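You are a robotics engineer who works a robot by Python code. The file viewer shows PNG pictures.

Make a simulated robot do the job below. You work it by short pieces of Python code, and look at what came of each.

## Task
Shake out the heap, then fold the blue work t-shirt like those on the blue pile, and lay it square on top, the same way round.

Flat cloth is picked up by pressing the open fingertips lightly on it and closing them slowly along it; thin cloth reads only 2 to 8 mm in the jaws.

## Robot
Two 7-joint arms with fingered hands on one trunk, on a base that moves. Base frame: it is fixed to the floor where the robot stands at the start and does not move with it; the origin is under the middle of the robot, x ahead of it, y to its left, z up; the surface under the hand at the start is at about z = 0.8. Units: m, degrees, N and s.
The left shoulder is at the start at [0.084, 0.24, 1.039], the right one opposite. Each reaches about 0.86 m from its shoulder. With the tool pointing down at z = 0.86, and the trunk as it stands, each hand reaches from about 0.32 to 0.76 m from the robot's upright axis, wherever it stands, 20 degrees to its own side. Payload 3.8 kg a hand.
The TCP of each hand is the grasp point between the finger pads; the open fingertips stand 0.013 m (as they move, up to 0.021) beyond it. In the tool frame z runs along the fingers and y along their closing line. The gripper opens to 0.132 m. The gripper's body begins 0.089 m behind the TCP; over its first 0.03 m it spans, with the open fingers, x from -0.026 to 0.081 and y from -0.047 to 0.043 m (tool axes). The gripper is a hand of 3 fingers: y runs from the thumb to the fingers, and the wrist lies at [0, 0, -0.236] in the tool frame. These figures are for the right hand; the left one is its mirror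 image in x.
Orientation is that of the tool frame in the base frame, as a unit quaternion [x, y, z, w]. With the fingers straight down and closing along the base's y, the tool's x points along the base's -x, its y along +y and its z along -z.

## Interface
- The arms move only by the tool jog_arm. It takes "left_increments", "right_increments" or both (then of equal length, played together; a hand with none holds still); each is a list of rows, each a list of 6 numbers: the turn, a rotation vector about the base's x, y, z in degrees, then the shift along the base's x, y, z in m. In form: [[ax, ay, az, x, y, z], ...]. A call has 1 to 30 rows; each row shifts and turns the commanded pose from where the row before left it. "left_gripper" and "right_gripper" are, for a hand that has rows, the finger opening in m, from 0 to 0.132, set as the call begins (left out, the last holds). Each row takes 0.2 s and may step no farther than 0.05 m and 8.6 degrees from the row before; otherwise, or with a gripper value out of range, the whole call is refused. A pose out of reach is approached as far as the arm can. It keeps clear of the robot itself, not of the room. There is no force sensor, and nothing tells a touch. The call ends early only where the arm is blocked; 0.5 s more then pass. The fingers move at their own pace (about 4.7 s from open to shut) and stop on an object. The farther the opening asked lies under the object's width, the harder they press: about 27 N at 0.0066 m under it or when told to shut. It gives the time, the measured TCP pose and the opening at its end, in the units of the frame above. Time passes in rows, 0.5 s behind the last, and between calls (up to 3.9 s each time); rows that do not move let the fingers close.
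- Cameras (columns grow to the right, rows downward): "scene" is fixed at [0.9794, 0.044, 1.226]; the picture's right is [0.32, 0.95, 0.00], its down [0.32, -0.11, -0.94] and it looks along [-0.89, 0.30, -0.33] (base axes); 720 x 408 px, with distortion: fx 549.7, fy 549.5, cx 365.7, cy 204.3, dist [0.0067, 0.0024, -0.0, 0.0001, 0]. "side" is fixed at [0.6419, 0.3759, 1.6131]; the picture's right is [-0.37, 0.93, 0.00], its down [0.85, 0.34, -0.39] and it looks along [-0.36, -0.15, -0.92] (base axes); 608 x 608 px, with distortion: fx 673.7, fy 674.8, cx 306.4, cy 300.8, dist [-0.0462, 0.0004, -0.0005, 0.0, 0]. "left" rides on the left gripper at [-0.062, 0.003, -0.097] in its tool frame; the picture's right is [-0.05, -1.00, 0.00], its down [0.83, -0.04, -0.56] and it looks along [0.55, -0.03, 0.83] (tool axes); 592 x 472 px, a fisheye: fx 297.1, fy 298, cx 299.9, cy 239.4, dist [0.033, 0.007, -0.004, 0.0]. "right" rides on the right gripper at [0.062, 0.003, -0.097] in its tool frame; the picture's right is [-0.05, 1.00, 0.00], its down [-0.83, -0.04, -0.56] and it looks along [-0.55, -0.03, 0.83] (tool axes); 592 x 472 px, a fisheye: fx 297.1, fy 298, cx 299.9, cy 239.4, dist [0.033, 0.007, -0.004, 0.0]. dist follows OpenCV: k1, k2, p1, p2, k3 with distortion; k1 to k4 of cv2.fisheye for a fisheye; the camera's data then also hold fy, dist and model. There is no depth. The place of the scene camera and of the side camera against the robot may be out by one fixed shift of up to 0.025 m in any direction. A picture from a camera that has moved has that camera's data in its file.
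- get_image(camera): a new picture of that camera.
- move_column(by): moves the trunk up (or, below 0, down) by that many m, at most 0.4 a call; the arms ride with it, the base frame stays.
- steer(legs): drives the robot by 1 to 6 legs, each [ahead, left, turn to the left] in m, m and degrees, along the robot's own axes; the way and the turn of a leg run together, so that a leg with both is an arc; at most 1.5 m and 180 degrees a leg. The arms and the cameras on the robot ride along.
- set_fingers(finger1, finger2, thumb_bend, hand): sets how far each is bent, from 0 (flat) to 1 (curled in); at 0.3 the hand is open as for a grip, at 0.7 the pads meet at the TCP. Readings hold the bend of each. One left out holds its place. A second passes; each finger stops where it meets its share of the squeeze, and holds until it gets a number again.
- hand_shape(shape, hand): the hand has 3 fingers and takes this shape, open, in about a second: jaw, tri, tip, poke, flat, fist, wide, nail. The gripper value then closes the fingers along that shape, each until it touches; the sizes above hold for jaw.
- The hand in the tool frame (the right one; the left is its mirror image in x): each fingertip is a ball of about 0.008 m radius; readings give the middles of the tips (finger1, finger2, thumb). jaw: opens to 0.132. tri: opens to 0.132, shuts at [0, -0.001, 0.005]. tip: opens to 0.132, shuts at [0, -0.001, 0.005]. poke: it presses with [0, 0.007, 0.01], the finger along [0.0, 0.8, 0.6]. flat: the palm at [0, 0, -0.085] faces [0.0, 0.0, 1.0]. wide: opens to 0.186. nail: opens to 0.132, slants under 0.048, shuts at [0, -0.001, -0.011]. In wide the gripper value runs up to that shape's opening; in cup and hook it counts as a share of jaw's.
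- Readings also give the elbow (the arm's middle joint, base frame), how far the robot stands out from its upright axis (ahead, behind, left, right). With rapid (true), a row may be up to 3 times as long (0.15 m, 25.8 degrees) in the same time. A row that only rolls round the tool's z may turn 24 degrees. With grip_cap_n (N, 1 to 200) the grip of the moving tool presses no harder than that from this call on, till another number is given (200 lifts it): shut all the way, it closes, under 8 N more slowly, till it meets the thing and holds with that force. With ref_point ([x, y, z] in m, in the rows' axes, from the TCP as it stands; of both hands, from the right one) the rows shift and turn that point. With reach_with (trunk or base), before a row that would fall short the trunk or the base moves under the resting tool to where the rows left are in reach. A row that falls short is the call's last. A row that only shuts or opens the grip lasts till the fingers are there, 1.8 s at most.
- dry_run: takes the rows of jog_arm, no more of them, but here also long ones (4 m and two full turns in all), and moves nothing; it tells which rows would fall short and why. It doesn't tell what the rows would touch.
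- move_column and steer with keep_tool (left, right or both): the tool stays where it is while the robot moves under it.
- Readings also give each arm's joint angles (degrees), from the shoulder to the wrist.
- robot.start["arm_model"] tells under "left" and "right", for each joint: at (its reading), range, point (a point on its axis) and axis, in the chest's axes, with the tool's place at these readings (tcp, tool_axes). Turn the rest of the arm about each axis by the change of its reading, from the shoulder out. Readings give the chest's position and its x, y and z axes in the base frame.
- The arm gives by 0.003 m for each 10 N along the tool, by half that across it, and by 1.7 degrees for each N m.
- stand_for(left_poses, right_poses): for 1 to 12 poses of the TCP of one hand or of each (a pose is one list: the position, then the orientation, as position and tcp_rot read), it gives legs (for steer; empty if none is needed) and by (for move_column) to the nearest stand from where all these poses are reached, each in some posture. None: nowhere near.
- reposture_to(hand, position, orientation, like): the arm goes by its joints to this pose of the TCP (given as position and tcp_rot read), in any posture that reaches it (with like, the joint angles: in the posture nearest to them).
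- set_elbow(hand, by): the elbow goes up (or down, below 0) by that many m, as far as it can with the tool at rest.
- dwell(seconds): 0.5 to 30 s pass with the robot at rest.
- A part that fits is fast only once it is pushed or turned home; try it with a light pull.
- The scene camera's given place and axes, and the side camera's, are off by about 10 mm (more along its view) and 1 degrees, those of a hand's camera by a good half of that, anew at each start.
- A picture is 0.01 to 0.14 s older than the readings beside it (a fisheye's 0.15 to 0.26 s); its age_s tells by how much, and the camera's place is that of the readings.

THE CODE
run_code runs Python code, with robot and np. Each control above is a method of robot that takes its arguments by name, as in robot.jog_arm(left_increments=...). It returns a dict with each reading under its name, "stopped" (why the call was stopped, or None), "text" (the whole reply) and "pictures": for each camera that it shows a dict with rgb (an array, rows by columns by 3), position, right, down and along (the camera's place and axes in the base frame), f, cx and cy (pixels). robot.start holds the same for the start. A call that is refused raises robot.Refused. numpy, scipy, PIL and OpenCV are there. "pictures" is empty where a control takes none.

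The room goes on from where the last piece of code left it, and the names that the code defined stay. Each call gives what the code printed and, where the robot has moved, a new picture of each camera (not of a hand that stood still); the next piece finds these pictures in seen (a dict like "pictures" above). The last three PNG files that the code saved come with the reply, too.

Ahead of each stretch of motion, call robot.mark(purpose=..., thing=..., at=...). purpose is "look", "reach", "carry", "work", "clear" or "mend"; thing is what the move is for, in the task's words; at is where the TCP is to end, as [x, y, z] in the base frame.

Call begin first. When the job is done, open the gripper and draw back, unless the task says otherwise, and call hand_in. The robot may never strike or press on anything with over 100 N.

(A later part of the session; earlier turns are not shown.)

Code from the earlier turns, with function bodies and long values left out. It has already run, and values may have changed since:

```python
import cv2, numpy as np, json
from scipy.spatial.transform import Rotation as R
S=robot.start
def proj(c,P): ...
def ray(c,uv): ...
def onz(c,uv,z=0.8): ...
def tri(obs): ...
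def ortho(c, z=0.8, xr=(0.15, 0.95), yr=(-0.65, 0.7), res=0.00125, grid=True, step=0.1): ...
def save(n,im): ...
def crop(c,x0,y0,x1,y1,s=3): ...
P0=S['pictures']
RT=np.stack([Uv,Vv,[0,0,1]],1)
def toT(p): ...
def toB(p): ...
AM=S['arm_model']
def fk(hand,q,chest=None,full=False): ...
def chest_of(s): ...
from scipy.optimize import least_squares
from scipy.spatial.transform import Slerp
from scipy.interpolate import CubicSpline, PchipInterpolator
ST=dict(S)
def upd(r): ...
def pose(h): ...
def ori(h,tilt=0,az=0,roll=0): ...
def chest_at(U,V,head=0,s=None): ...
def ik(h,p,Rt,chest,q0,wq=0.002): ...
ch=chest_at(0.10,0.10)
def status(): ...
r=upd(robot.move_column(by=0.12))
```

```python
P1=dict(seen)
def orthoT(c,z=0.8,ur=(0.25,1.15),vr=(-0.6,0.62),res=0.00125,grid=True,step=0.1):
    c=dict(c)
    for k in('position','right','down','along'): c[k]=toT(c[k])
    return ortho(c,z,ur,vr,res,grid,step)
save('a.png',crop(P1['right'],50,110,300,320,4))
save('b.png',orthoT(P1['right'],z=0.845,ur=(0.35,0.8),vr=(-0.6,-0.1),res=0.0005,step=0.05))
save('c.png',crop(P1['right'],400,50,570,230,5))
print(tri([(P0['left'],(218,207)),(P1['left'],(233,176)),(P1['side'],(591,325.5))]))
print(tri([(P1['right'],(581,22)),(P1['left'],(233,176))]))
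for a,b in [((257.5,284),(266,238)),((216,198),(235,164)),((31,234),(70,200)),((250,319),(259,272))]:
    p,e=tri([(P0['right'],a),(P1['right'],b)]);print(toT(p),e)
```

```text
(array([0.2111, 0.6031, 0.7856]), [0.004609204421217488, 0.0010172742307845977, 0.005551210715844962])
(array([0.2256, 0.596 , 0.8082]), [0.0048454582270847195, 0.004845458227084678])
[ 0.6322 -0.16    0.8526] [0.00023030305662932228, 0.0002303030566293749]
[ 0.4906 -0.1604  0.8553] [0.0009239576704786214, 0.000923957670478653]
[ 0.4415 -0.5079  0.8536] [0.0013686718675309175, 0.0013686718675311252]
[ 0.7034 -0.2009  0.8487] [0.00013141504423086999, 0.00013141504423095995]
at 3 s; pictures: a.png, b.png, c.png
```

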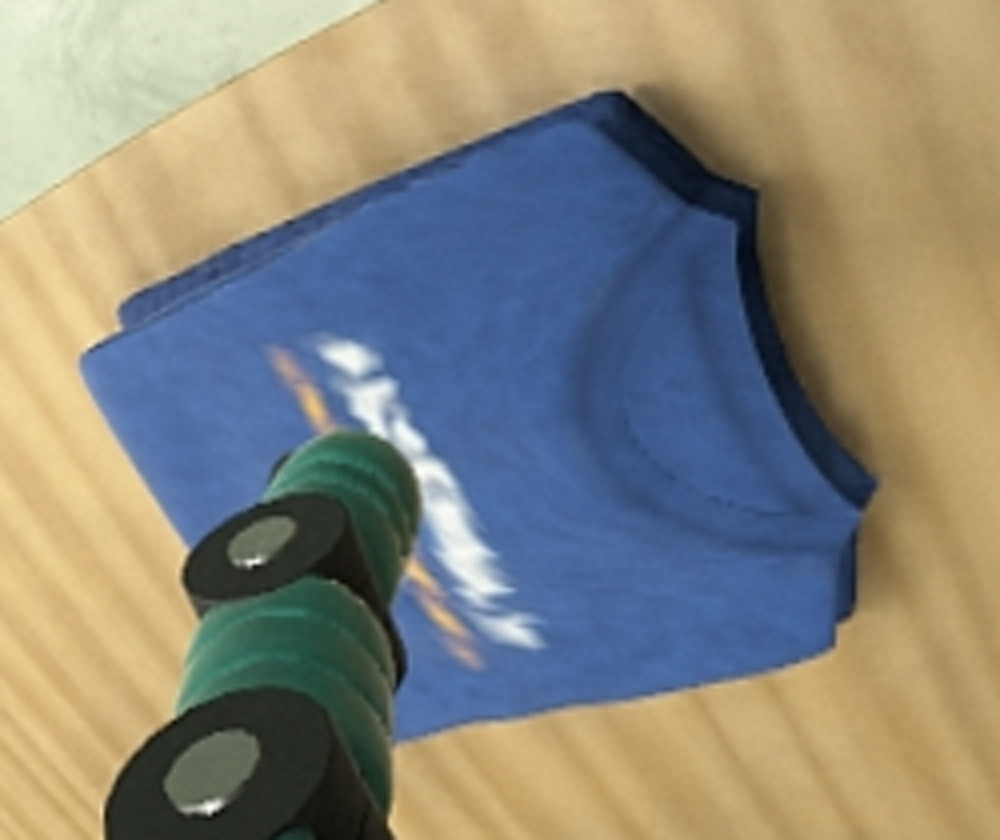

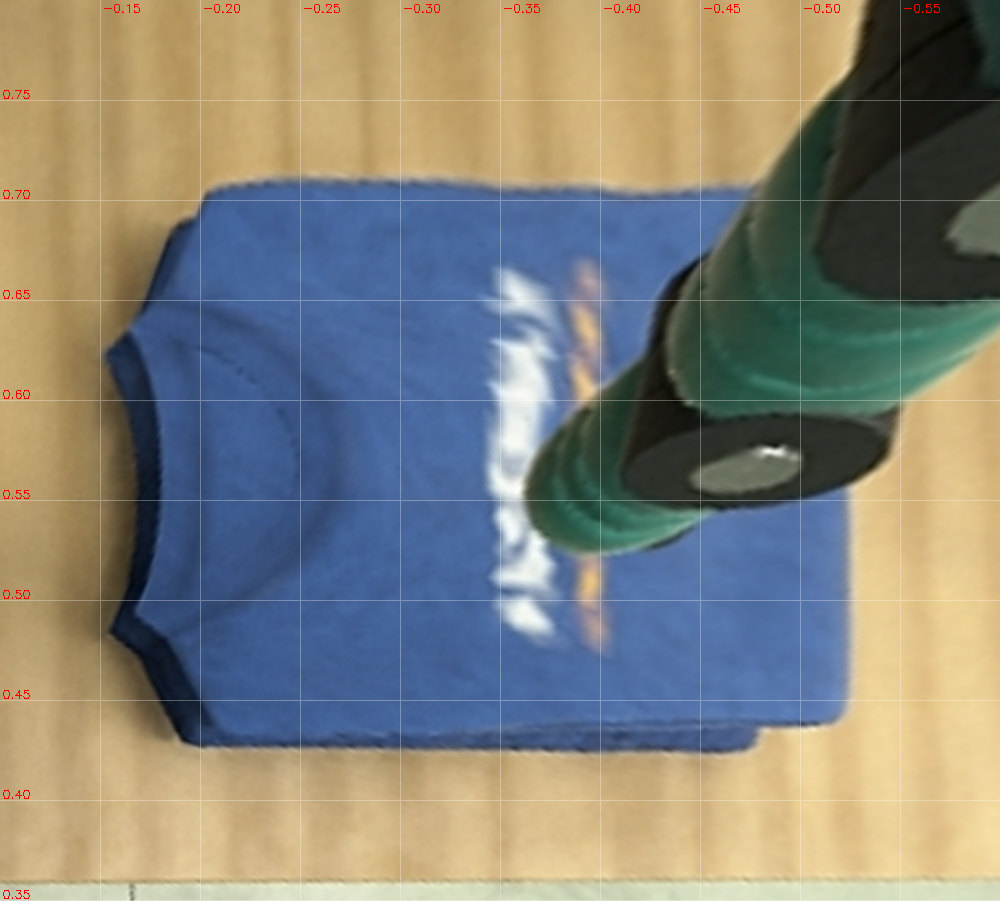

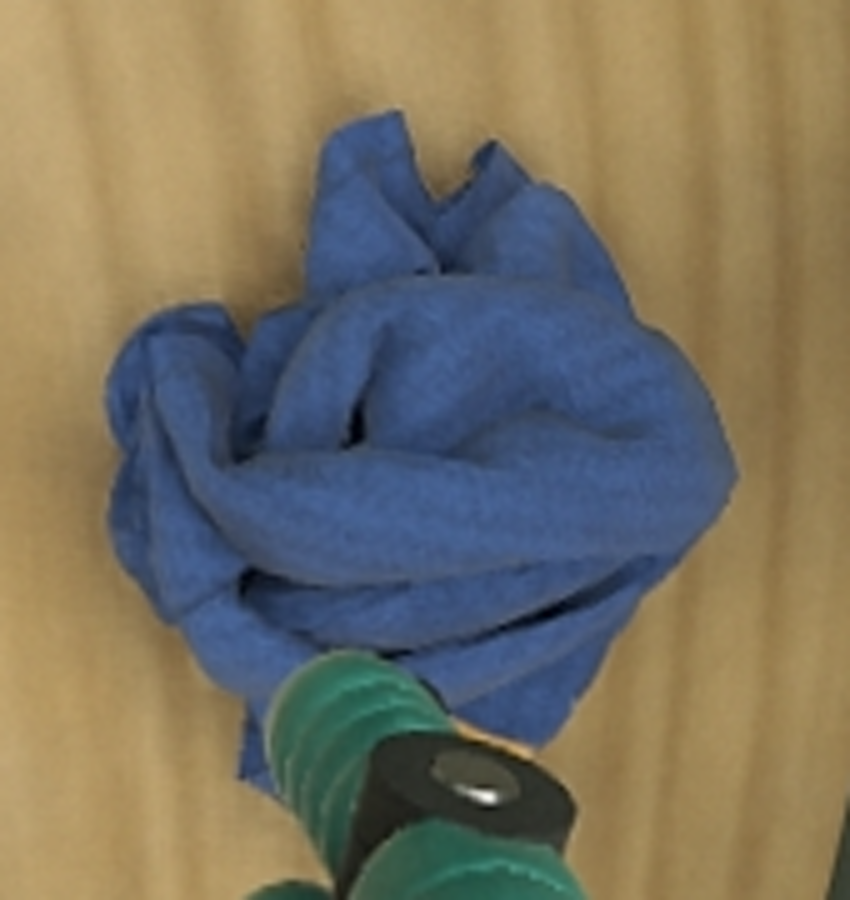

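```python
def dense(p0,R0,wps,N=400):
    """wps: list of (pos(base), Rot); smooth curve through them"""
    ps=[p0]+[np.array(w[0],float) for w in wps]; Rs=[R0]+[w[1] for w in wps]
    d=[max(np.linalg.norm(ps[i+1]-ps[i])/0.05,np.degrees((Rs[i+1]*Rs[i].inv()).magnitude())/8.6,1e-3) for i in range(len(wps))]
    s=np.r_[0,np.cumsum(d)]
    return s,ps,Rs
def mkrows(plans,vmax=0.04,wmax=7.5,n=None,starts=None,ease=True,knots=None):
    """plans: {hand:[(pos,Rot),...]} with equal numbers of waypoints -> rows, hands in step"""
    D={}
    for h,w in plans.items():
        p0,R0=(starts or {}).get(h) or pose(h)
        D[h]=([p0]+[np.array(x[0],float) for x in w],[R0]+[x[1] for x in w])
    m=len(next(iter(plans.values())))
    d=[max([1e-2]+[max(np.linalg.norm(ps[i+1]-ps[i])/vmax,np.degrees((Rs[i+1]*Rs[i].inv()).magnitude())/wmax) for ps,Rs in D.values()]) for i in range(m)]
    if knots is not None: d=knots
    s=np.r_[0,np.cumsum(d)]
    nn=n or max(2,int(np.ceil(s[-1]))+(2 if ease else 0))
    while True:
        w=np.ones(nn)
        if ease and nn>=4:
            w[0]=w[-1]=0.35; 
            if nn>=6: w[1]=w[-2]=0.75
        u=np.clip(np.r_[0,np.cumsum(w)]/w.sum()*s[-1],0,s[-1])
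        out={};ok=True
        for h,(ps,Rs) in D.items():
            P=PchipInterpolator(s,np.array(ps))(u) if m>1 else np.array(ps[0])+(u/s[-1])[:,None]*(ps[1]-ps[0])
            Q=Slerp(s,R.concatenate(Rs))(u)
            rows=np.c_[np.degrees((Q[1:]*Q[:-1].inv()).as_rotvec()),np.diff(P,axis=0)]
            if np.linalg.norm(rows[:,:3],axis=1).max()>8.55 or np.linalg.norm(rows[:,3:],axis=1).max()>0.0495: ok=False
            out[h]=rows
        if ok: return out
        nn+=1
def dry(rows):
    n=len(next(iter(rows.values())))
    k=int(np.ceil(n/30))
    if k>1:
        rr={}
        for h,a in rows.items():
            o=[]
            for i in range(0,n,k):
                Rr=R.identity()
                for x in a[i:i+k]: Rr=R.from_rotvec(np.radians(x[:3]))*Rr
                o.append(np.r_[np.degrees(Rr.as_rotvec()),a[i:i+k,3:].sum(0)])
            rr[h]=np.array(o)
        rows=rr
    r=robot.dry_run(**{h+'_increments':np.array(a).tolist() for h,a in rows.items()})
    t='\n'.join(l for l in r['text'].split('\n') if 'fingertips at' not in l)
    print('dry',n,'rows:',t); return t.startswith('every row is in reach')
def play(rows,grip={},**kw):
    n=len(next(iter(rows.values()))); k=int(np.ceil(n/30)); m=int(np.ceil(n/k))
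    for i in range(0,n,m):
        a={h+'_increments':np.array(v[i:i+m]).tolist() for h,v in rows.items()}
        if i==0:
            for h,g in grip.items(): a[h+'_gripper']=float(g)
        r=upd(robot.jog_arm(**a,**kw))
        if r['stopped']: print('STOPPED',r['stopped']); break
    return r
def W(h,p,tilt=0,az=0,roll=0): return (toB(p),ori(h,tilt,az,roll))
pl={'left':[(np.array([0.44,0.33,1.13]),ori('left',12,-13)),(np.array([0.52,0.20,1.04]),ori('left',22,-13))],
    'right':[(np.array([0.45,-0.10,1.15]),ori('right',10,-13,90)),(np.array([0.46,-0.27,1.10]),ori('right',30,-3))]}
rows=mkrows(pl); dry(rows)
print(toT(onz(P1['side'],[(330,565),(335,548),(320,590),(283,546)],0.85)))
print(toT(onz(P1['side'],[(330,565),(335,548),(320,590),(283,546)],0.82)))
```

```text
dry 26 rows: every row is in reach
[[0.6866 0.2436 0.85  ]
 [0.6687 0.2465 0.85  ]
 [0.7127 0.2367 0.85  ]
 [0.6753 0.1911 0.85  ]]
[[0.6856 0.2445 0.82  ]
 [0.6671 0.2475 0.82  ]
 [0.7128 0.2373 0.82  ]
 [0.6739 0.1899 0.82  ]]
at 3 s; pictures: scene, side
```

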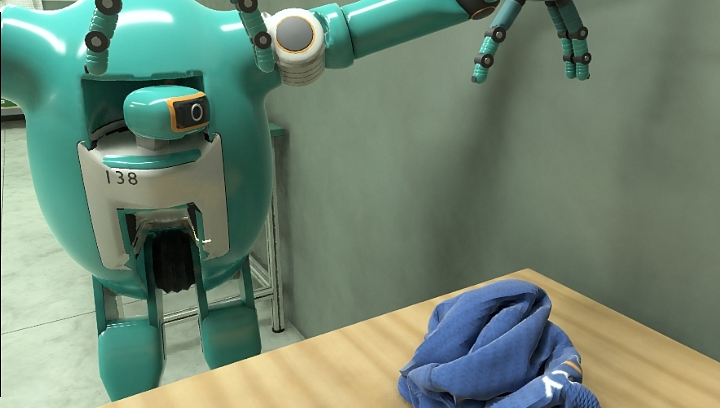

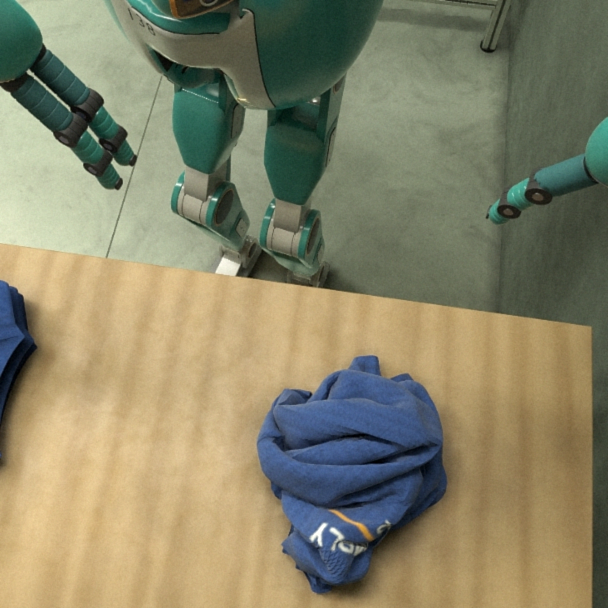

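```python
robot.mark(purpose='reach',thing='heap (blue work t-shirt)',at=toB([0.68,0.245,0.83]).tolist())
r=play(rows,grip={'left':0.10,'right':0.08}); status(); print(ST['stands out'],ST['left_fingertips'],ST['right_fingertips'],ST['left_elbow'])
```

```text
left T [0.5519 0.0784 1.0407] z [ 0.36 -0.09 -0.93] y [ 0.22  0.98 -0.  ] grip 0.0959 q [81.2, 62.9, -50.0, 109.7, -105.4, 93.7, -28.4] elb [0.375 0.373 1.186]
right T [ 0.3867 -0.3659  1.1005] z [ 0.5  -0.03 -0.86] y [-0.05 -1.   -0.  ] grip 0.0797 q [102.9, 94.1, -74.4, 126.7, 89.3, -69.9, 139.5] elb [ 0.031 -0.542  1.292]
t 8.3 base T [ 0.002 -0.003] -13.2 chest [-0.007  0.002  1.175] [ 0.98  0.   -0.18] [-0.47, 0.012] stopped None
[0.56, 0.28, 0.52, 0.59] [[-0.0128, 0.0583, 0.0051], [0.012, 0.058, 0.0057], [-0.0003, -0.0591, 0.0047]] [[0.0124, 0.0478, 0.0056], [-0.0119, 0.0477, 0.0055], [-0.0002, -0.0493, 0.0042]] [0.281, 0.4479, 1.186]
at 8 s; pictures: scene, right, left, side
```

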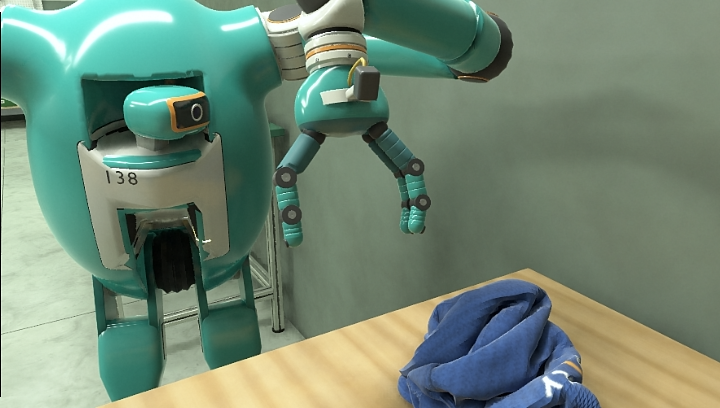

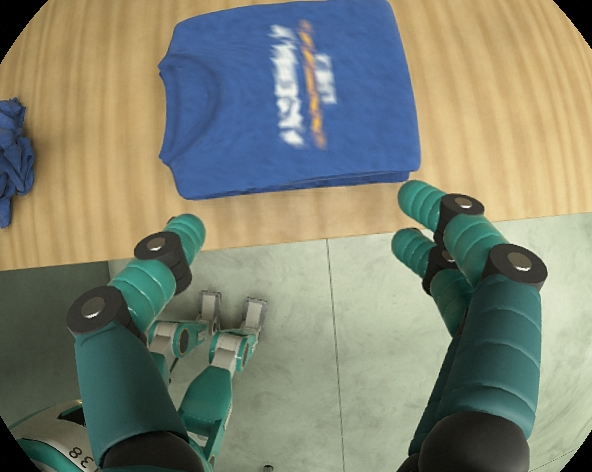

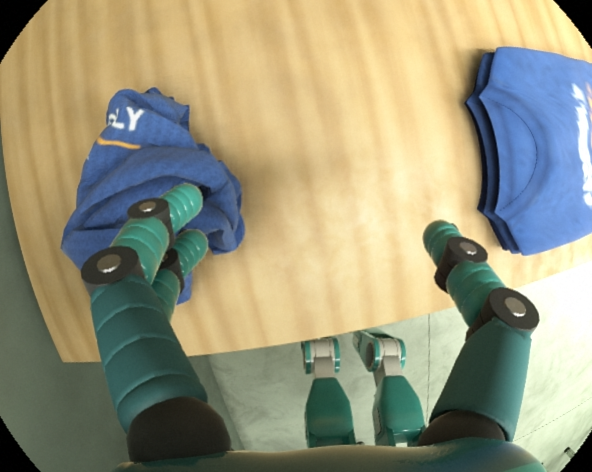

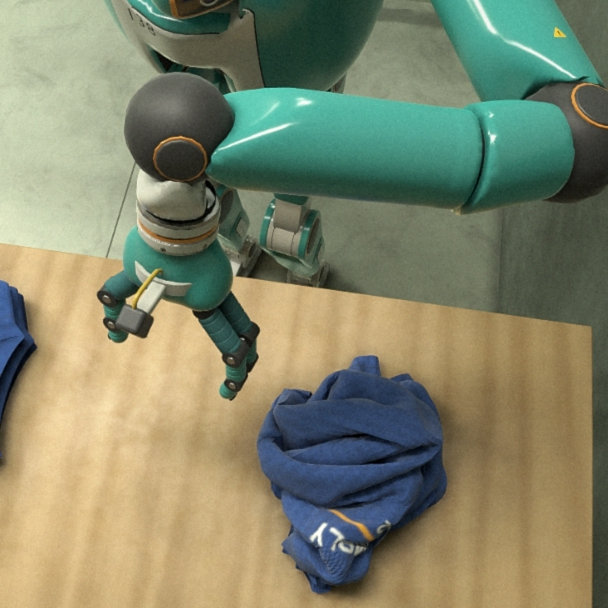

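```python
P2=dict(seen)
save('b.png',orthoT(P2['right'],z=0.85,ur=(0.35,0.8),vr=(-0.6,-0.1),res=0.0005,step=0.05))
save('a.png',orthoT(P2['left'],z=0.85,ur=(0.35,0.8),vr=(-0.6,-0.1),res=0.0005,step=0.05))
def leg_to(U,V,head):
    x,y,hd=ST['robot x, y, heading']; d=toB([U,V,0])[:2]-[x,y]
    turn=head+13-hd; a=np.radians(hd+turn/2)
    return [float(d@[np.cos(a),np.sin(a)]),float(d@[-np.sin(a),np.cos(a)]),float(turn)]
lg=leg_to(0.14,0.01,0); print(lg)
r=upd(robot.steer(legs=[lg])); status(); print(ST['stands out'])
```

```text
[0.13597155626167645, 0.029262611026561632, 13.2]
left T [0.6569 0.2166 1.0406] z [ 0.38  0.   -0.93] y [-0.01  1.   -0.  ] grip 0.0959 q [81.2, 62.9, -50.1, 109.9, -105.6, 93.6, -28.2] elb [0.417 0.464 1.186]
right T [ 0.5984 -0.2535  1.101 ] z [ 0.49  0.09 -0.87] y [ 0.18 -0.98  0.  ] grip 0.0797 q [102.9, 94.1, -74.4, 126.6, 89.3, -70.0, 139.3] elb [ 0.293 -0.506  1.292]
t 10.2 base T [0.138 0.016] 0.2 chest [0.13  0.014 1.174] [ 0.96  0.23 -0.18] [-0.47, 0.011] stopped None
[0.55, 0.28, 0.52, 0.59]
at 10 s; pictures: scene, right, left, side, b.png, a.png
```

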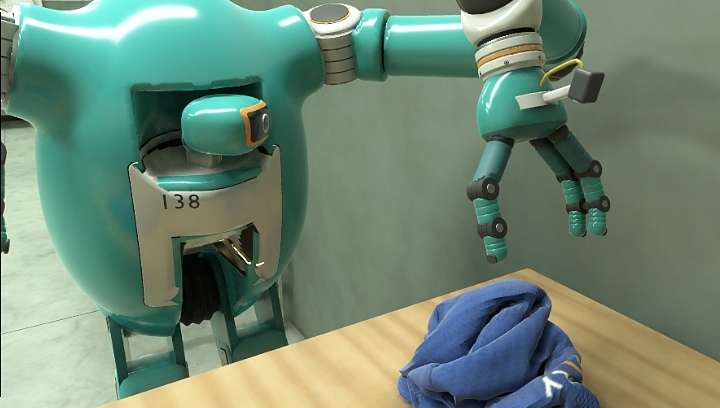

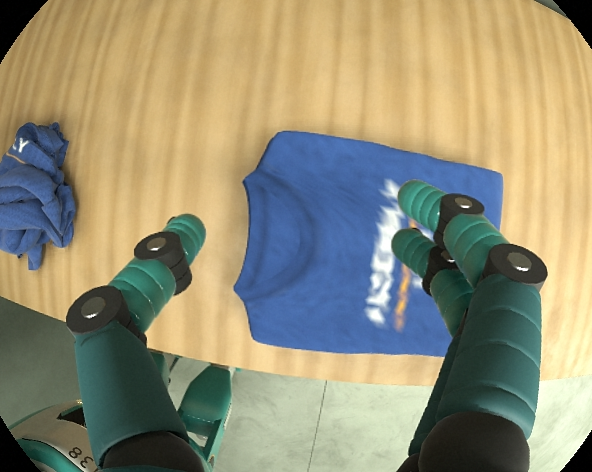

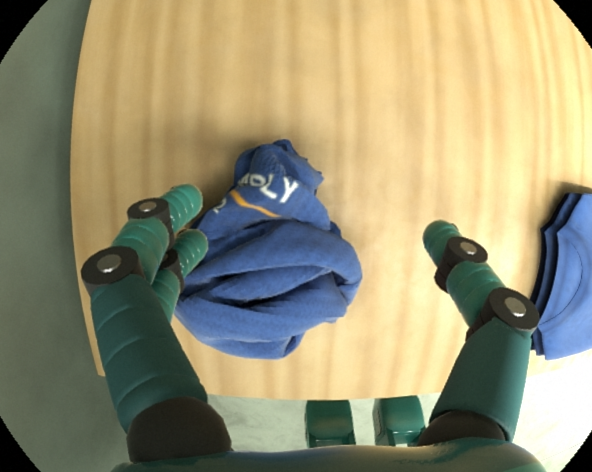

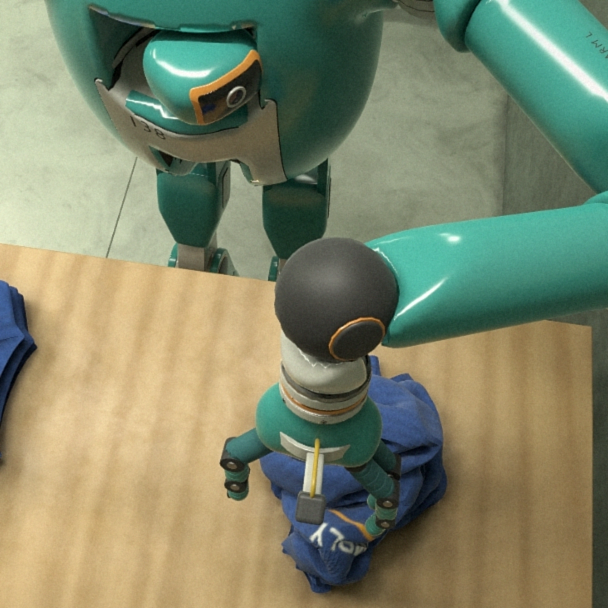

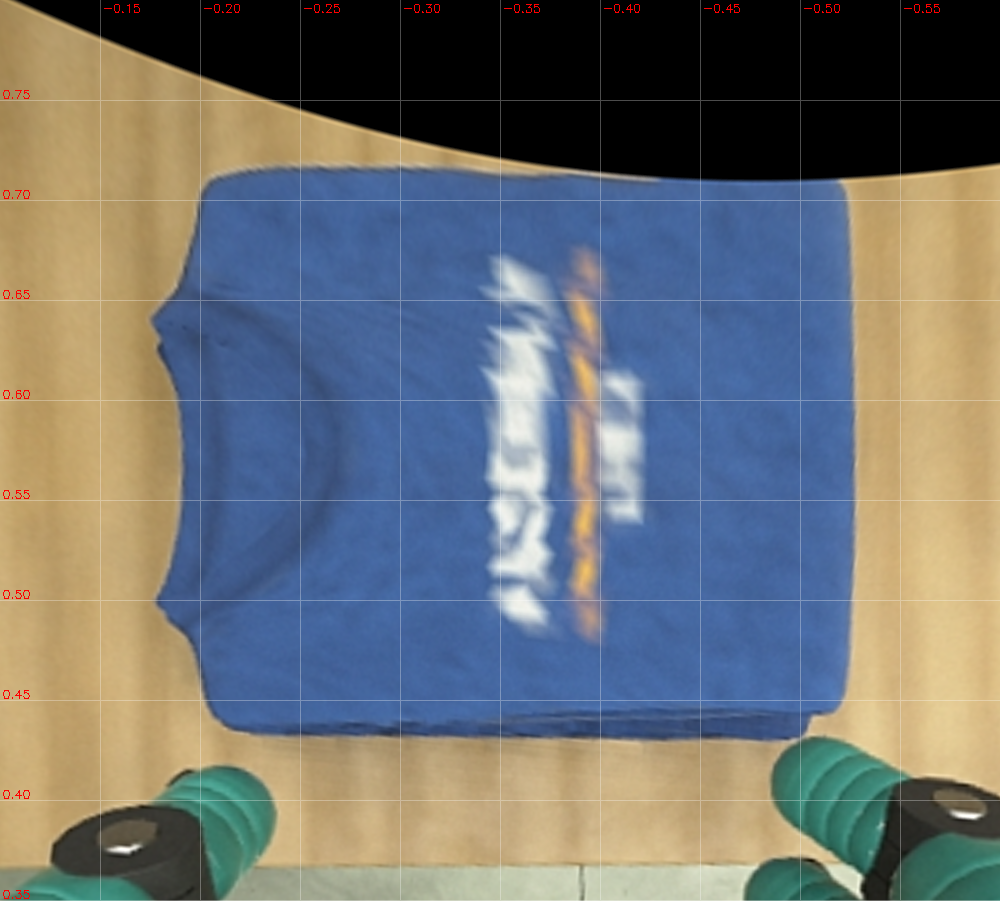

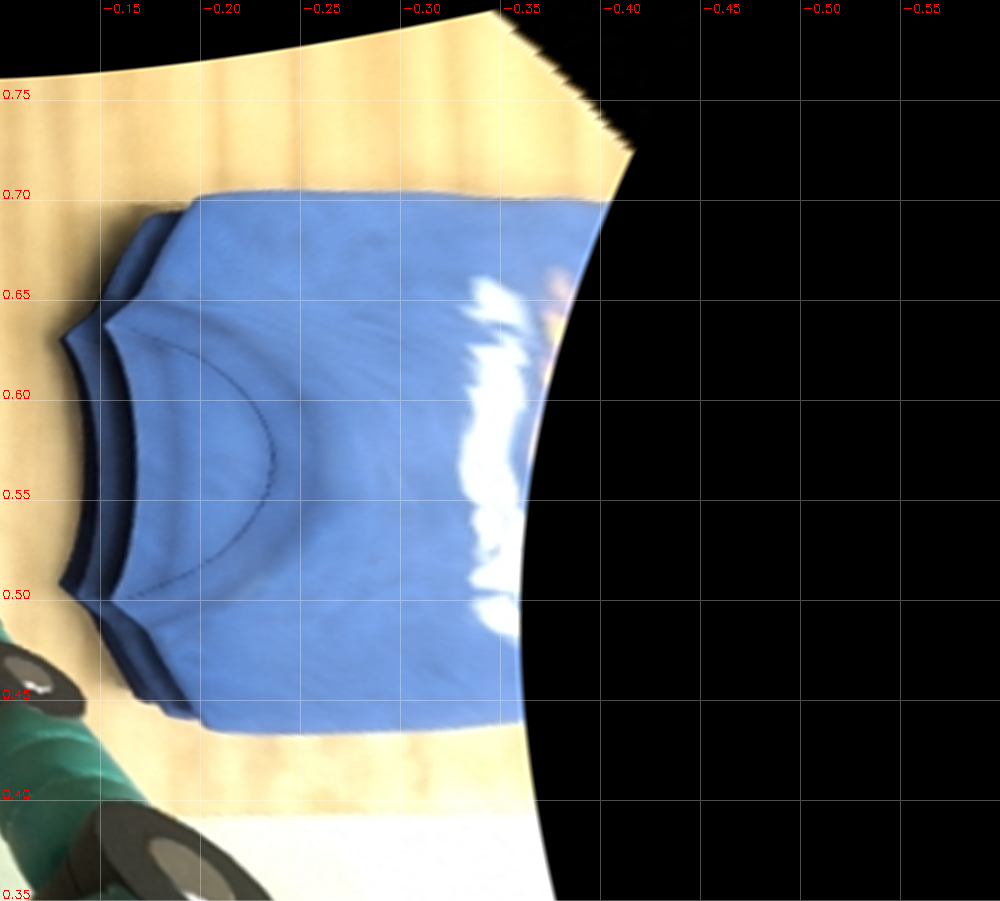

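```python
P3=dict(seen); ST3=dict(ST)
save('a.png',crop(P3['left'],190,120,370,270,6))
save('b.png',crop(P3['right'],0,110,100,280,6))
save('c.png',crop(P3['scene'],380,260,620,408,4))
# feature matches on rectified views for table height
def match_planar(ca,cb,z=0.8,ur=(0.37,1.08),vr=(-0.7,0.52),res=0.002,half=20,srch=14,stepn=24,thr=0.75):
    A=orthoT(ca,z,ur,vr,res,False);B=orthoT(cb,z,ur,vr,res,False)
    def wood(I):
        I=I.astype(int);return (I[...,0]>I[...,2]+25)&(I[...,0]>I[...,1]+8)
    ma,mb=wood(A),wood(B)
    def hp(I):
        g=I[...,2].astype(np.float32);return cv2.GaussianBlur(g,(0,0),1.2)-cv2.GaussianBlur(g,(0,0),5)
    ga,gb=hp(A),hp(B);out=[]
    for i in range(half+srch,A.shape[0]-half-srch,stepn):
        for j in range(half+srch,A.shape[1]-half-srch,stepn):
            if ma[i-half-6:i+half+6,j-half-6:j+half+6].mean()<0.995 or mb[i-half-srch:i+half+srch,j-half-srch:j+half+srch].mean()<0.99: continue
            m=cv2.matchTemplate(gb[i-half-srch:i+half+srch,j-half-srch:j+half+srch],ga[i-half:i+half,j-half:j+half],cv2.TM_CCOEFF_NORMED)
            _,mx,_,(x,y)=cv2.minMaxLoc(m)
            if mx>thr and 0<x<2*srch and 0<y<2*srch:
                sx=0.5*(m[y,x-1]-m[y,x+1])/(m[y,x-1]-2*mx+m[y,x+1]);sy=0.5*(m[y-1,x]-m[y+1,x])/(m[y-1,x]-2*mx+m[y+1,x])
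                pa=np.array([ur[1]-i*res,vr[1]-j*res,z]);pb=pa-np.array([(y+sy-srch)*res,(x+sx-srch)*res,0])
                out.append((proj(ca,toB(pa)),proj(cb,toB(pb)),pa,pb-pa,mx))
    return out
for na,a,b in [('L2L3',P2['left'],P3['left']),('R0R1',P0['right'],P1['right']),('R1R3',P1['right'],P3['right']),('L3R3',P3['left'],P3['right']),('L2S',P2['left'],P1['side']),('R0S',P0['right'],P1['side'])]:
    o=match_planar(a,b)
    if o:
        zz=np.array([tri([(a,x[0]),(b,x[1])])[0][2] for x in o]); print(na,len(o),np.median([x[3] for x in o],0),np.median(zz),np.std(zz))
```

```text
L2L3 10 [0.0003 0.0028 0.    ] 0.7949188376016934 0.004273939786661302
R0R1 87 [ 0.0013 -0.0008  0.    ] 0.7949634705694916 0.007186234205035494
R1R3 51 [ 0.014  -0.0012  0.    ] 0.7884194430757774 0.008993131850591552
L3R3 21 [ 0.0093 -0.0048  0.    ] 0.7965128612917827 0.0007818739867873364
L2S 12 [-0.0094  0.0023  0.    ] 0.8224513497974917 0.01397553502986353
R0S 12 [0.0058 0.0051 0.    ] 0.7905335736843424 0.01369213941404739
at 10 s; pictures: a.png, b.png, c.png
```

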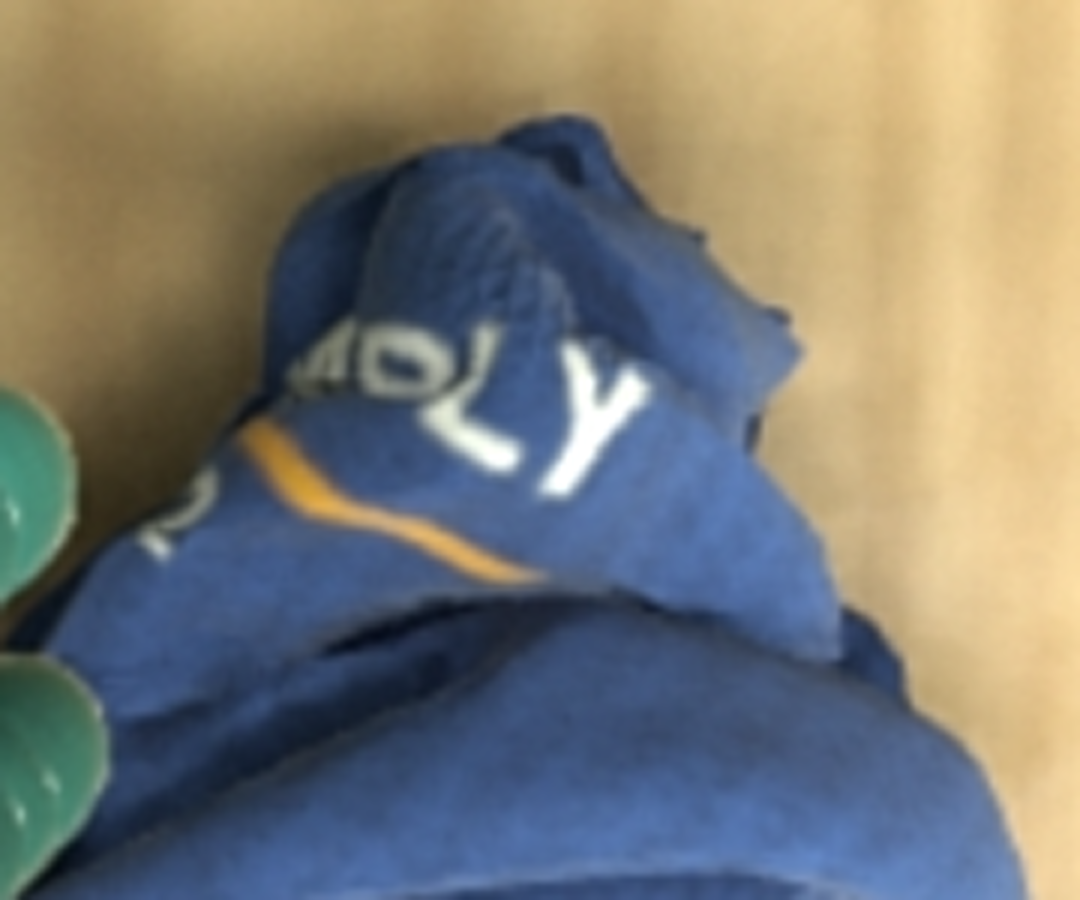

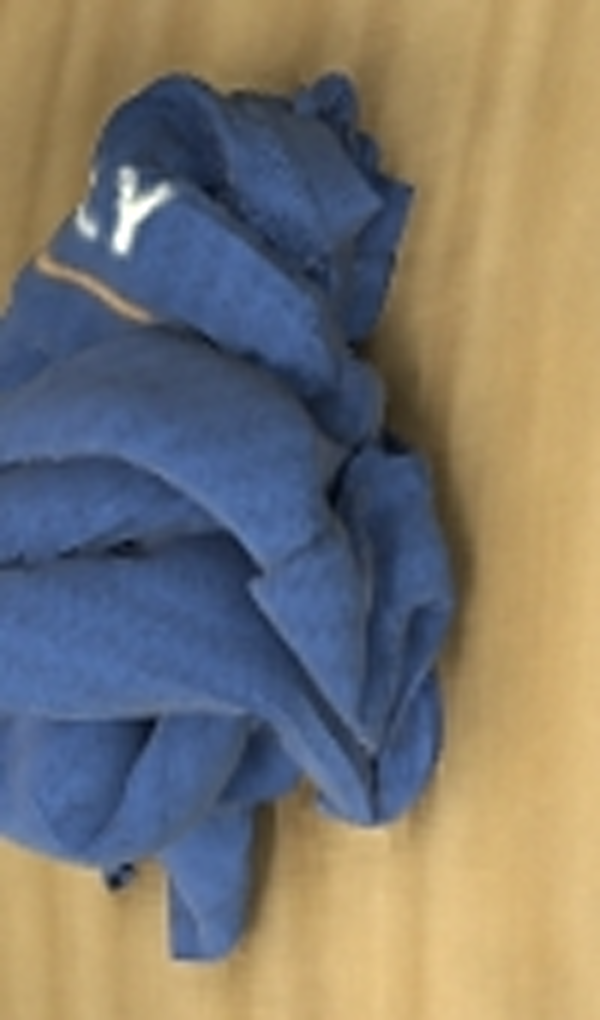

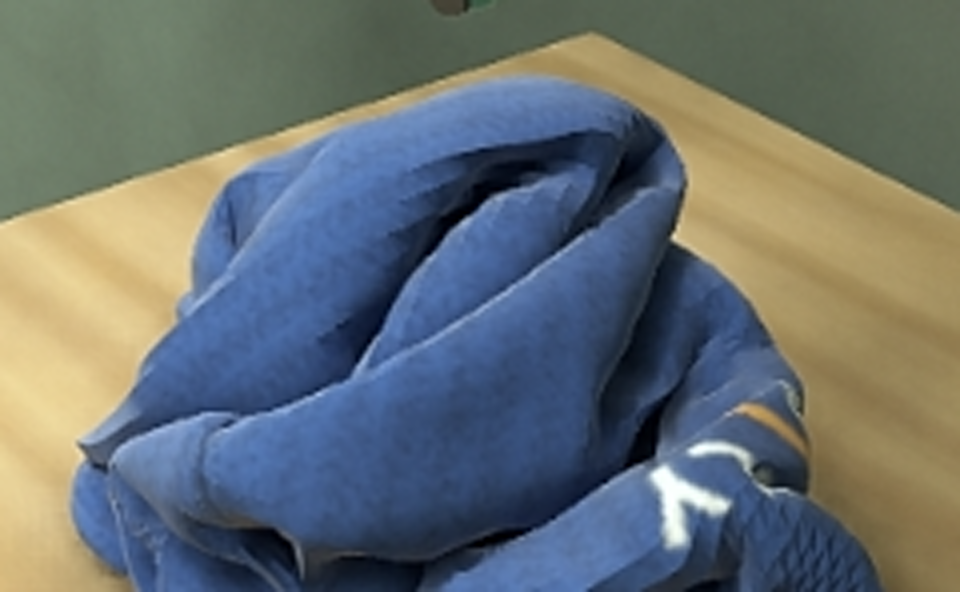

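```python
ZT=0.796
def T3(*obs):
    p,e=tri(obs); print(toT(p).round(4),np.round(e,4)); return toT(p)
T3((P3['left'],(323.3,178.5)),(P3['right'],(63.5,144.5)))
T3((P3['left'],(323.3,178.5)),(P2['left'],(189,106)))
T3((P3['left'],(283,139.5)),(P3['right'],(55,122)))
T3((P3['left'],(296,183)),(P3['right'],(28,141)))
T3((P3['left'],(270,146)),(P3['right'],(28,123)))
pl={'left':[W('left',(0.68,0.228,0.90),15,0,0),W('left',(0.688,0.228,0.818),12,0,0)]}
rows=mkrows(pl); dry(rows)
pl2={'left':pl['left']+[W('left',(0.64,0.22,1.05),25,0),W('left',(0.62,0.2,1.35),60,-10),W('left',(0.62,0.18,1.62),95,-20)]}
dry(mkrows(pl2))
```

```text
[0.6825 0.1846 0.8139] [0.0027 0.0027]
[0.6812 0.1835 0.8096] [0.0017 0.0017]
[0.7268 0.2332 0.8038] [0.0038 0.0038]
[0.677  0.216  0.8728] [0.0032 0.0032]
[0.7119 0.2433 0.8608] [0.0032 0.0032]
dry 8 rows: every row is in reach
dry 30 rows: every row is in reach
at 10 s; pictures: scene, side
```

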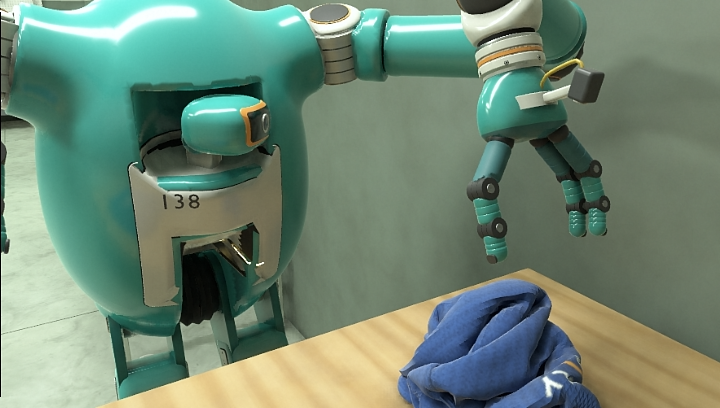

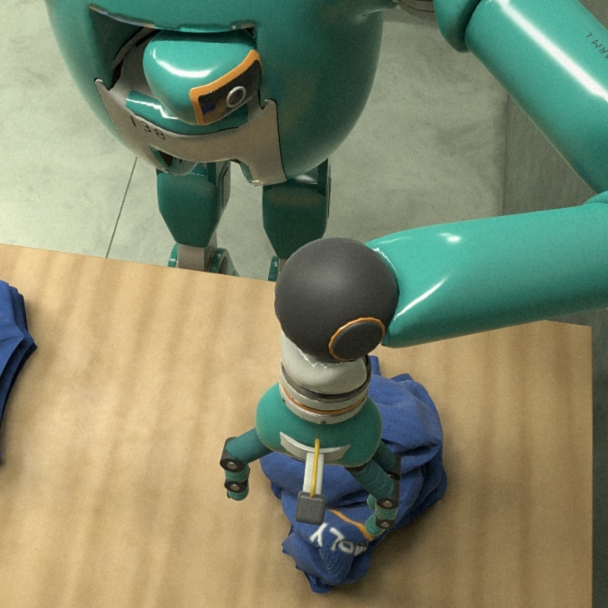

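```python
pl={'left':[W('left',(0.690,0.228,0.90),15,0,0),W('left',(0.699,0.228,0.818),12,0,0)]}
r=play(mkrows(pl)); status()
Pa=robot.get_image(camera='left')['pictures']['left']; save('a.png',Pa['rgb'])
Z=[0,0,0,0,0,0]
r=upd(robot.jog_arm(left_increments=[Z,Z],left_gripper=0.0)); status(); print(ST['left_fingertips'])
```

```text
left T [0.6996 0.228  0.8187] z [ 0.21  0.   -0.98] y [-0.  1.  0.] grip 0.0959 q [67.9, 49.1, -61.2, 84.7, -115.2, 76.6, -41.2] elb [0.428 0.425 1.086]
right T [ 0.5989 -0.2536  1.1007] z [ 0.49  0.09 -0.87] y [ 0.18 -0.98  0.  ] grip 0.0797 q [102.8, 94.1, -74.4, 126.6, 89.3, -69.9, 139.3] elb [ 0.293 -0.505  1.292]
t 12.2 base T [0.138 0.016] 0.2 chest [0.131 0.014 1.175] [ 0.96  0.23 -0.18] [-0.47, 0.011] stopped None
left T [0.6999 0.2288 0.8189] z [ 0.21  0.   -0.98] y [-0.  1.  0.] grip 0.0456 q [68.0, 49.2, -61.2, 84.8, -115.3, 76.7, -41.2] elb [0.429 0.426 1.086]
right T [ 0.5996 -0.2534  1.1006] z [ 0.49  0.09 -0.87] y [ 0.18 -0.98  0.  ] grip 0.0797 q [102.9, 94.1, -74.4, 126.6, 89.3, -69.9, 139.3] elb [ 0.293 -0.505  1.292]
t 14.7 base T [0.138 0.016] 0.2 chest [0.131 0.014 1.175] [ 0.96  0.23 -0.18] [-0.47, 0.011] stopped None
[[-0.0116, 0.0256, 0.0051], [0.0119, 0.0362, 0.0056], [-0.0002, -0.0317, 0.0039]]
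at 15 s; pictures: scene, left, side, a.png
```

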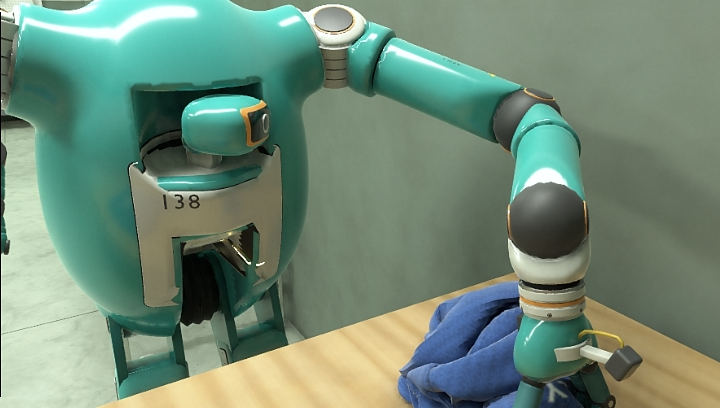

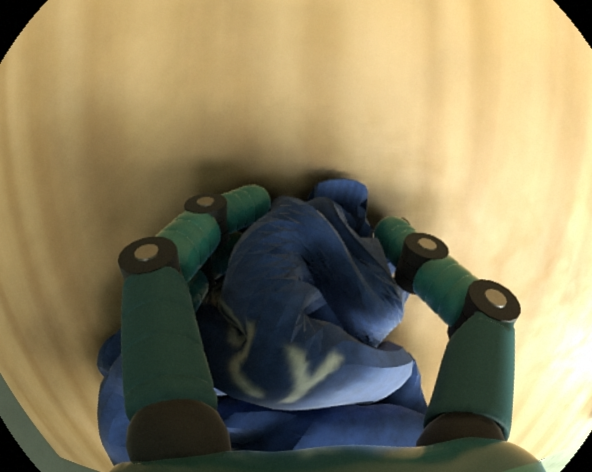

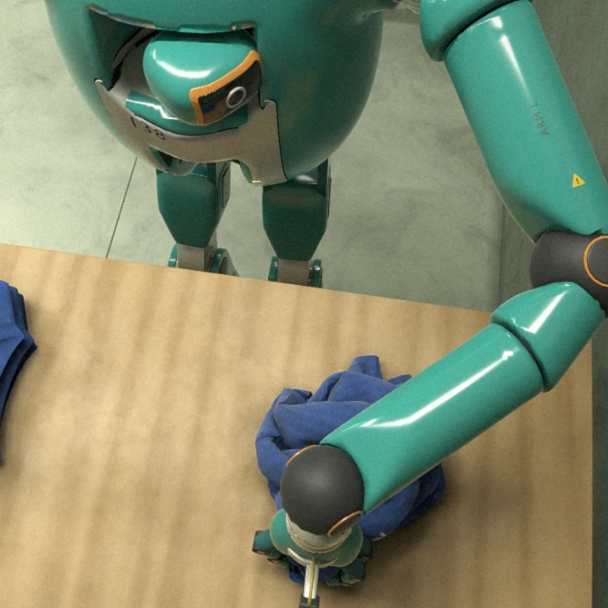

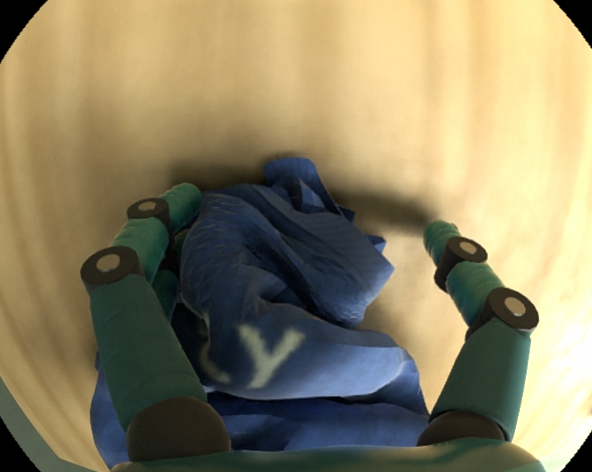

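```python
r=upd(robot.dwell(seconds=1.0)); status(); print(ST['left_fingertips'])
save('a.png',robot.get_image(camera='left')['pictures']['left']['rgb'])
```

```text
left T [0.6997 0.2279 0.8185] z [ 0.21 -0.   -0.98] y [-0.  1. -0.] grip 0.007 q [67.9, 49.3, -61.1, 84.9, -115.2, 76.5, -41.2] elb [0.429 0.426 1.086]
right T [ 0.5996 -0.2534  1.1009] z [ 0.49  0.09 -0.87] y [ 0.18 -0.98  0.  ] grip 0.0797 q [102.9, 94.1, -74.4, 126.6, 89.4, -70.0, 139.3] elb [ 0.293 -0.505  1.292]
t 17.3 base T [0.138 0.016] 0.2 chest [0.131 0.014 1.175] [ 0.96  0.23 -0.18] [-0.47, 0.011] stopped None
[[-0.0121, 0.0048, 0.0062], [0.0122, 0.0114, 0.0031], [0.0, -0.0118, 0.0036]]
at 17 s; pictures: scene, left, side, a.png
```

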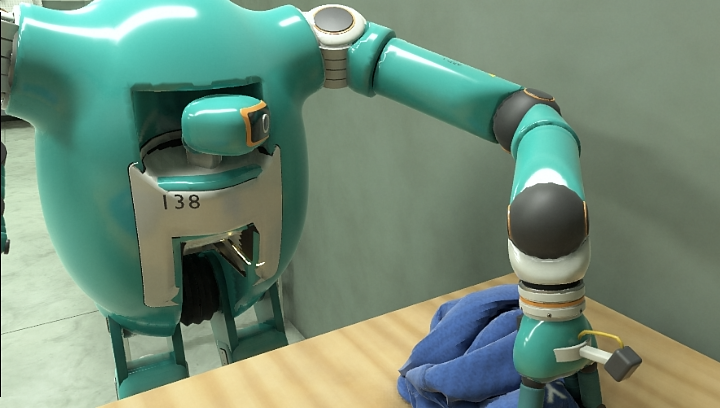

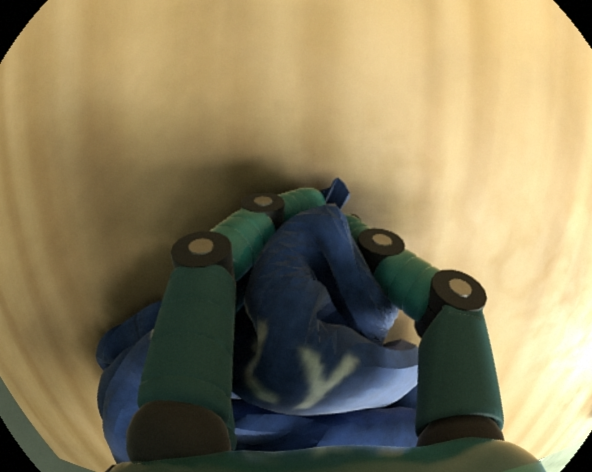

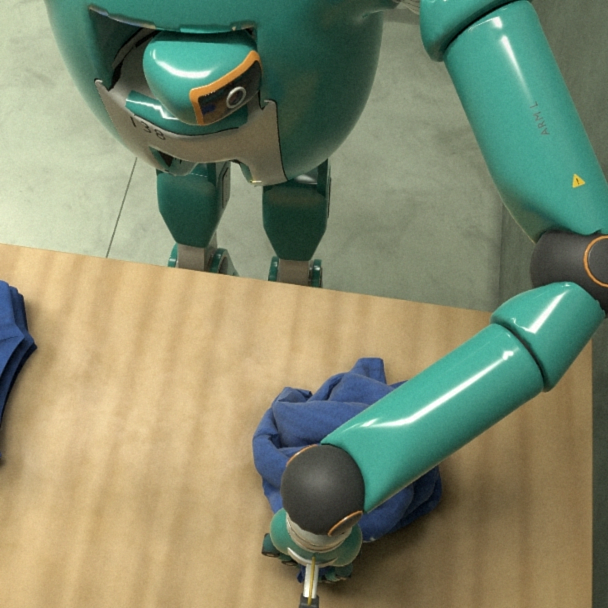

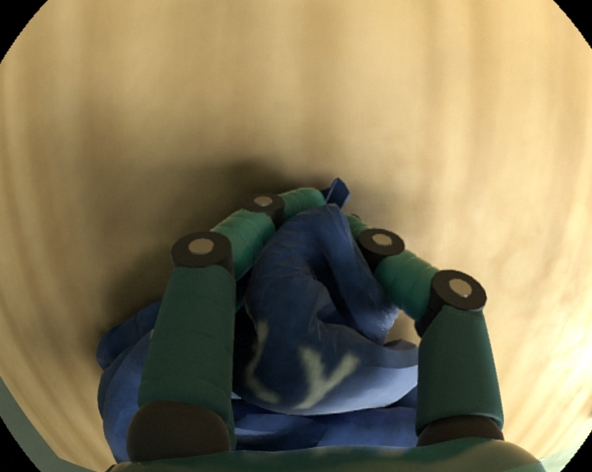

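```python
pl={'left':[W('left',(0.67,0.22,1.0),18,0),W('left',(0.62,0.17,1.3),55,-12),W('left',(0.58,0.11,1.60),92,-25)],
    'right':[W('right',(0.59,-0.25,1.14),42,22),W('right',(0.56,-0.25,1.27),72,42),W('right',(0.53,-0.24,1.40),100,62)]}
rows=mkrows(pl)
if dry(rows):
    robot.mark(purpose='work',thing='heap: lift it to shake it out',at=toB((0.58,0.11,1.60)).tolist())
    r=play(rows); status()
```

```text
dry 23 rows: every row is in reach
left T [0.5807 0.1098 1.599 ] z [ 0.91 -0.42  0.03] y [ 0.42  0.91 -0.  ] grip 0.0065 q [121.9, 60.6, -29.2, 101.0, -118.1, 80.7, -43.9] elb [0.397 0.406 1.368]
right T [ 0.5298 -0.2399  1.3994] z [0.47 0.87 0.17] y [ 0.88 -0.47 -0.  ] grip 0.0797 q [44.3, 60.4, 33.3, 115.5, 116.0, -61.4, 82.9] elb [ 0.327 -0.49   1.078]
t 24.2 base T [0.138 0.016] 0.2 chest [0.13  0.014 1.175] [ 0.96  0.23 -0.17] [-0.47, 0.011] stopped None
at 24 s; pictures: scene, right, left, side
```

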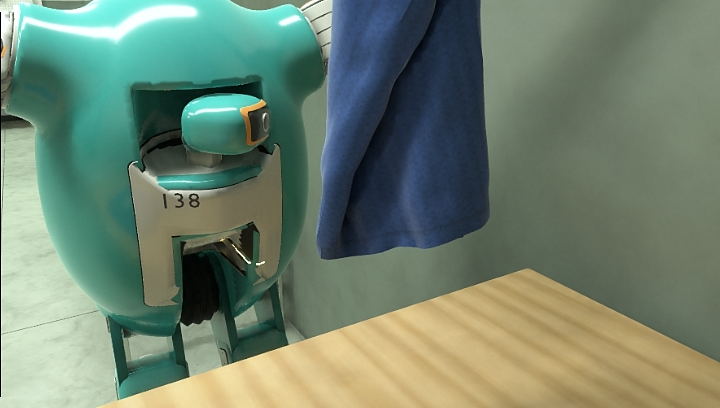

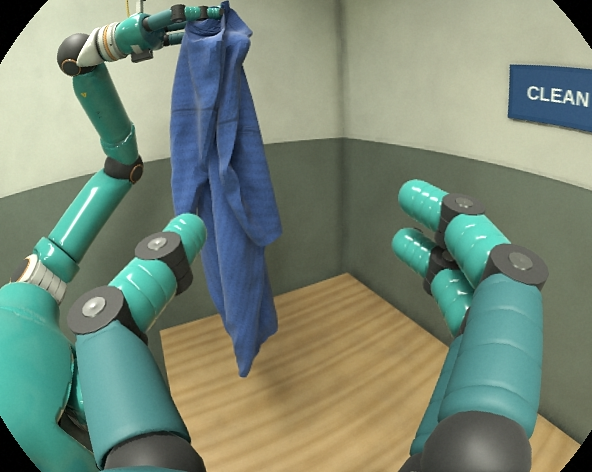

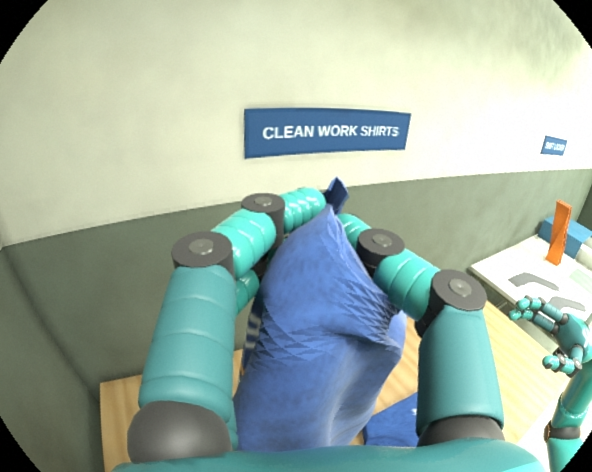

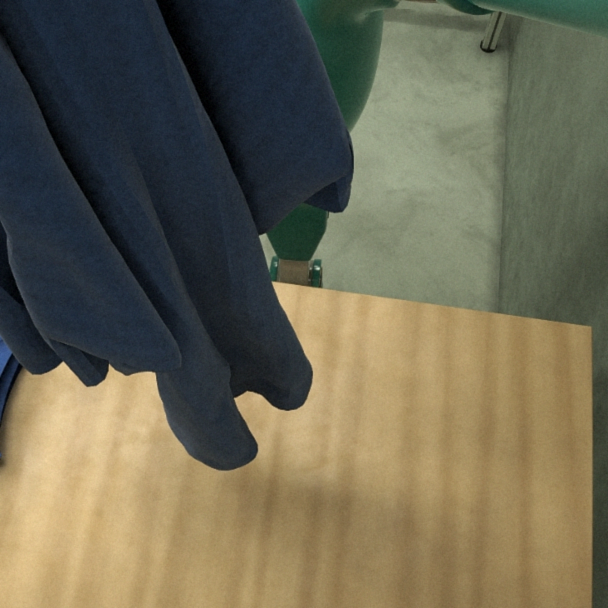

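```python
P4={k:robot.get_image(camera=k)['pictures'][k] for k in('right','left','side','scene')}
def enh(im,g=0.75,gain=1.0):
    l=cv2.cvtColor(im,cv2.COLOR_RGB2LAB); l[...,0]=cv2.createCLAHE(3.0,(3,3)).apply(l[...,0]); return cv2.cvtColor(l,cv2.COLOR_LAB2RGB)
save('a.png',enh(crop(P4['right'],140,0,310,260,5)))
save('b.png',enh(crop(P4['side'],0,0,400,500,2)))
save('c.png',enh(crop(P4['scene'],280,0,530,280,3)))
```

```text
at 28 s; pictures: a.png, b.png, c.png
```

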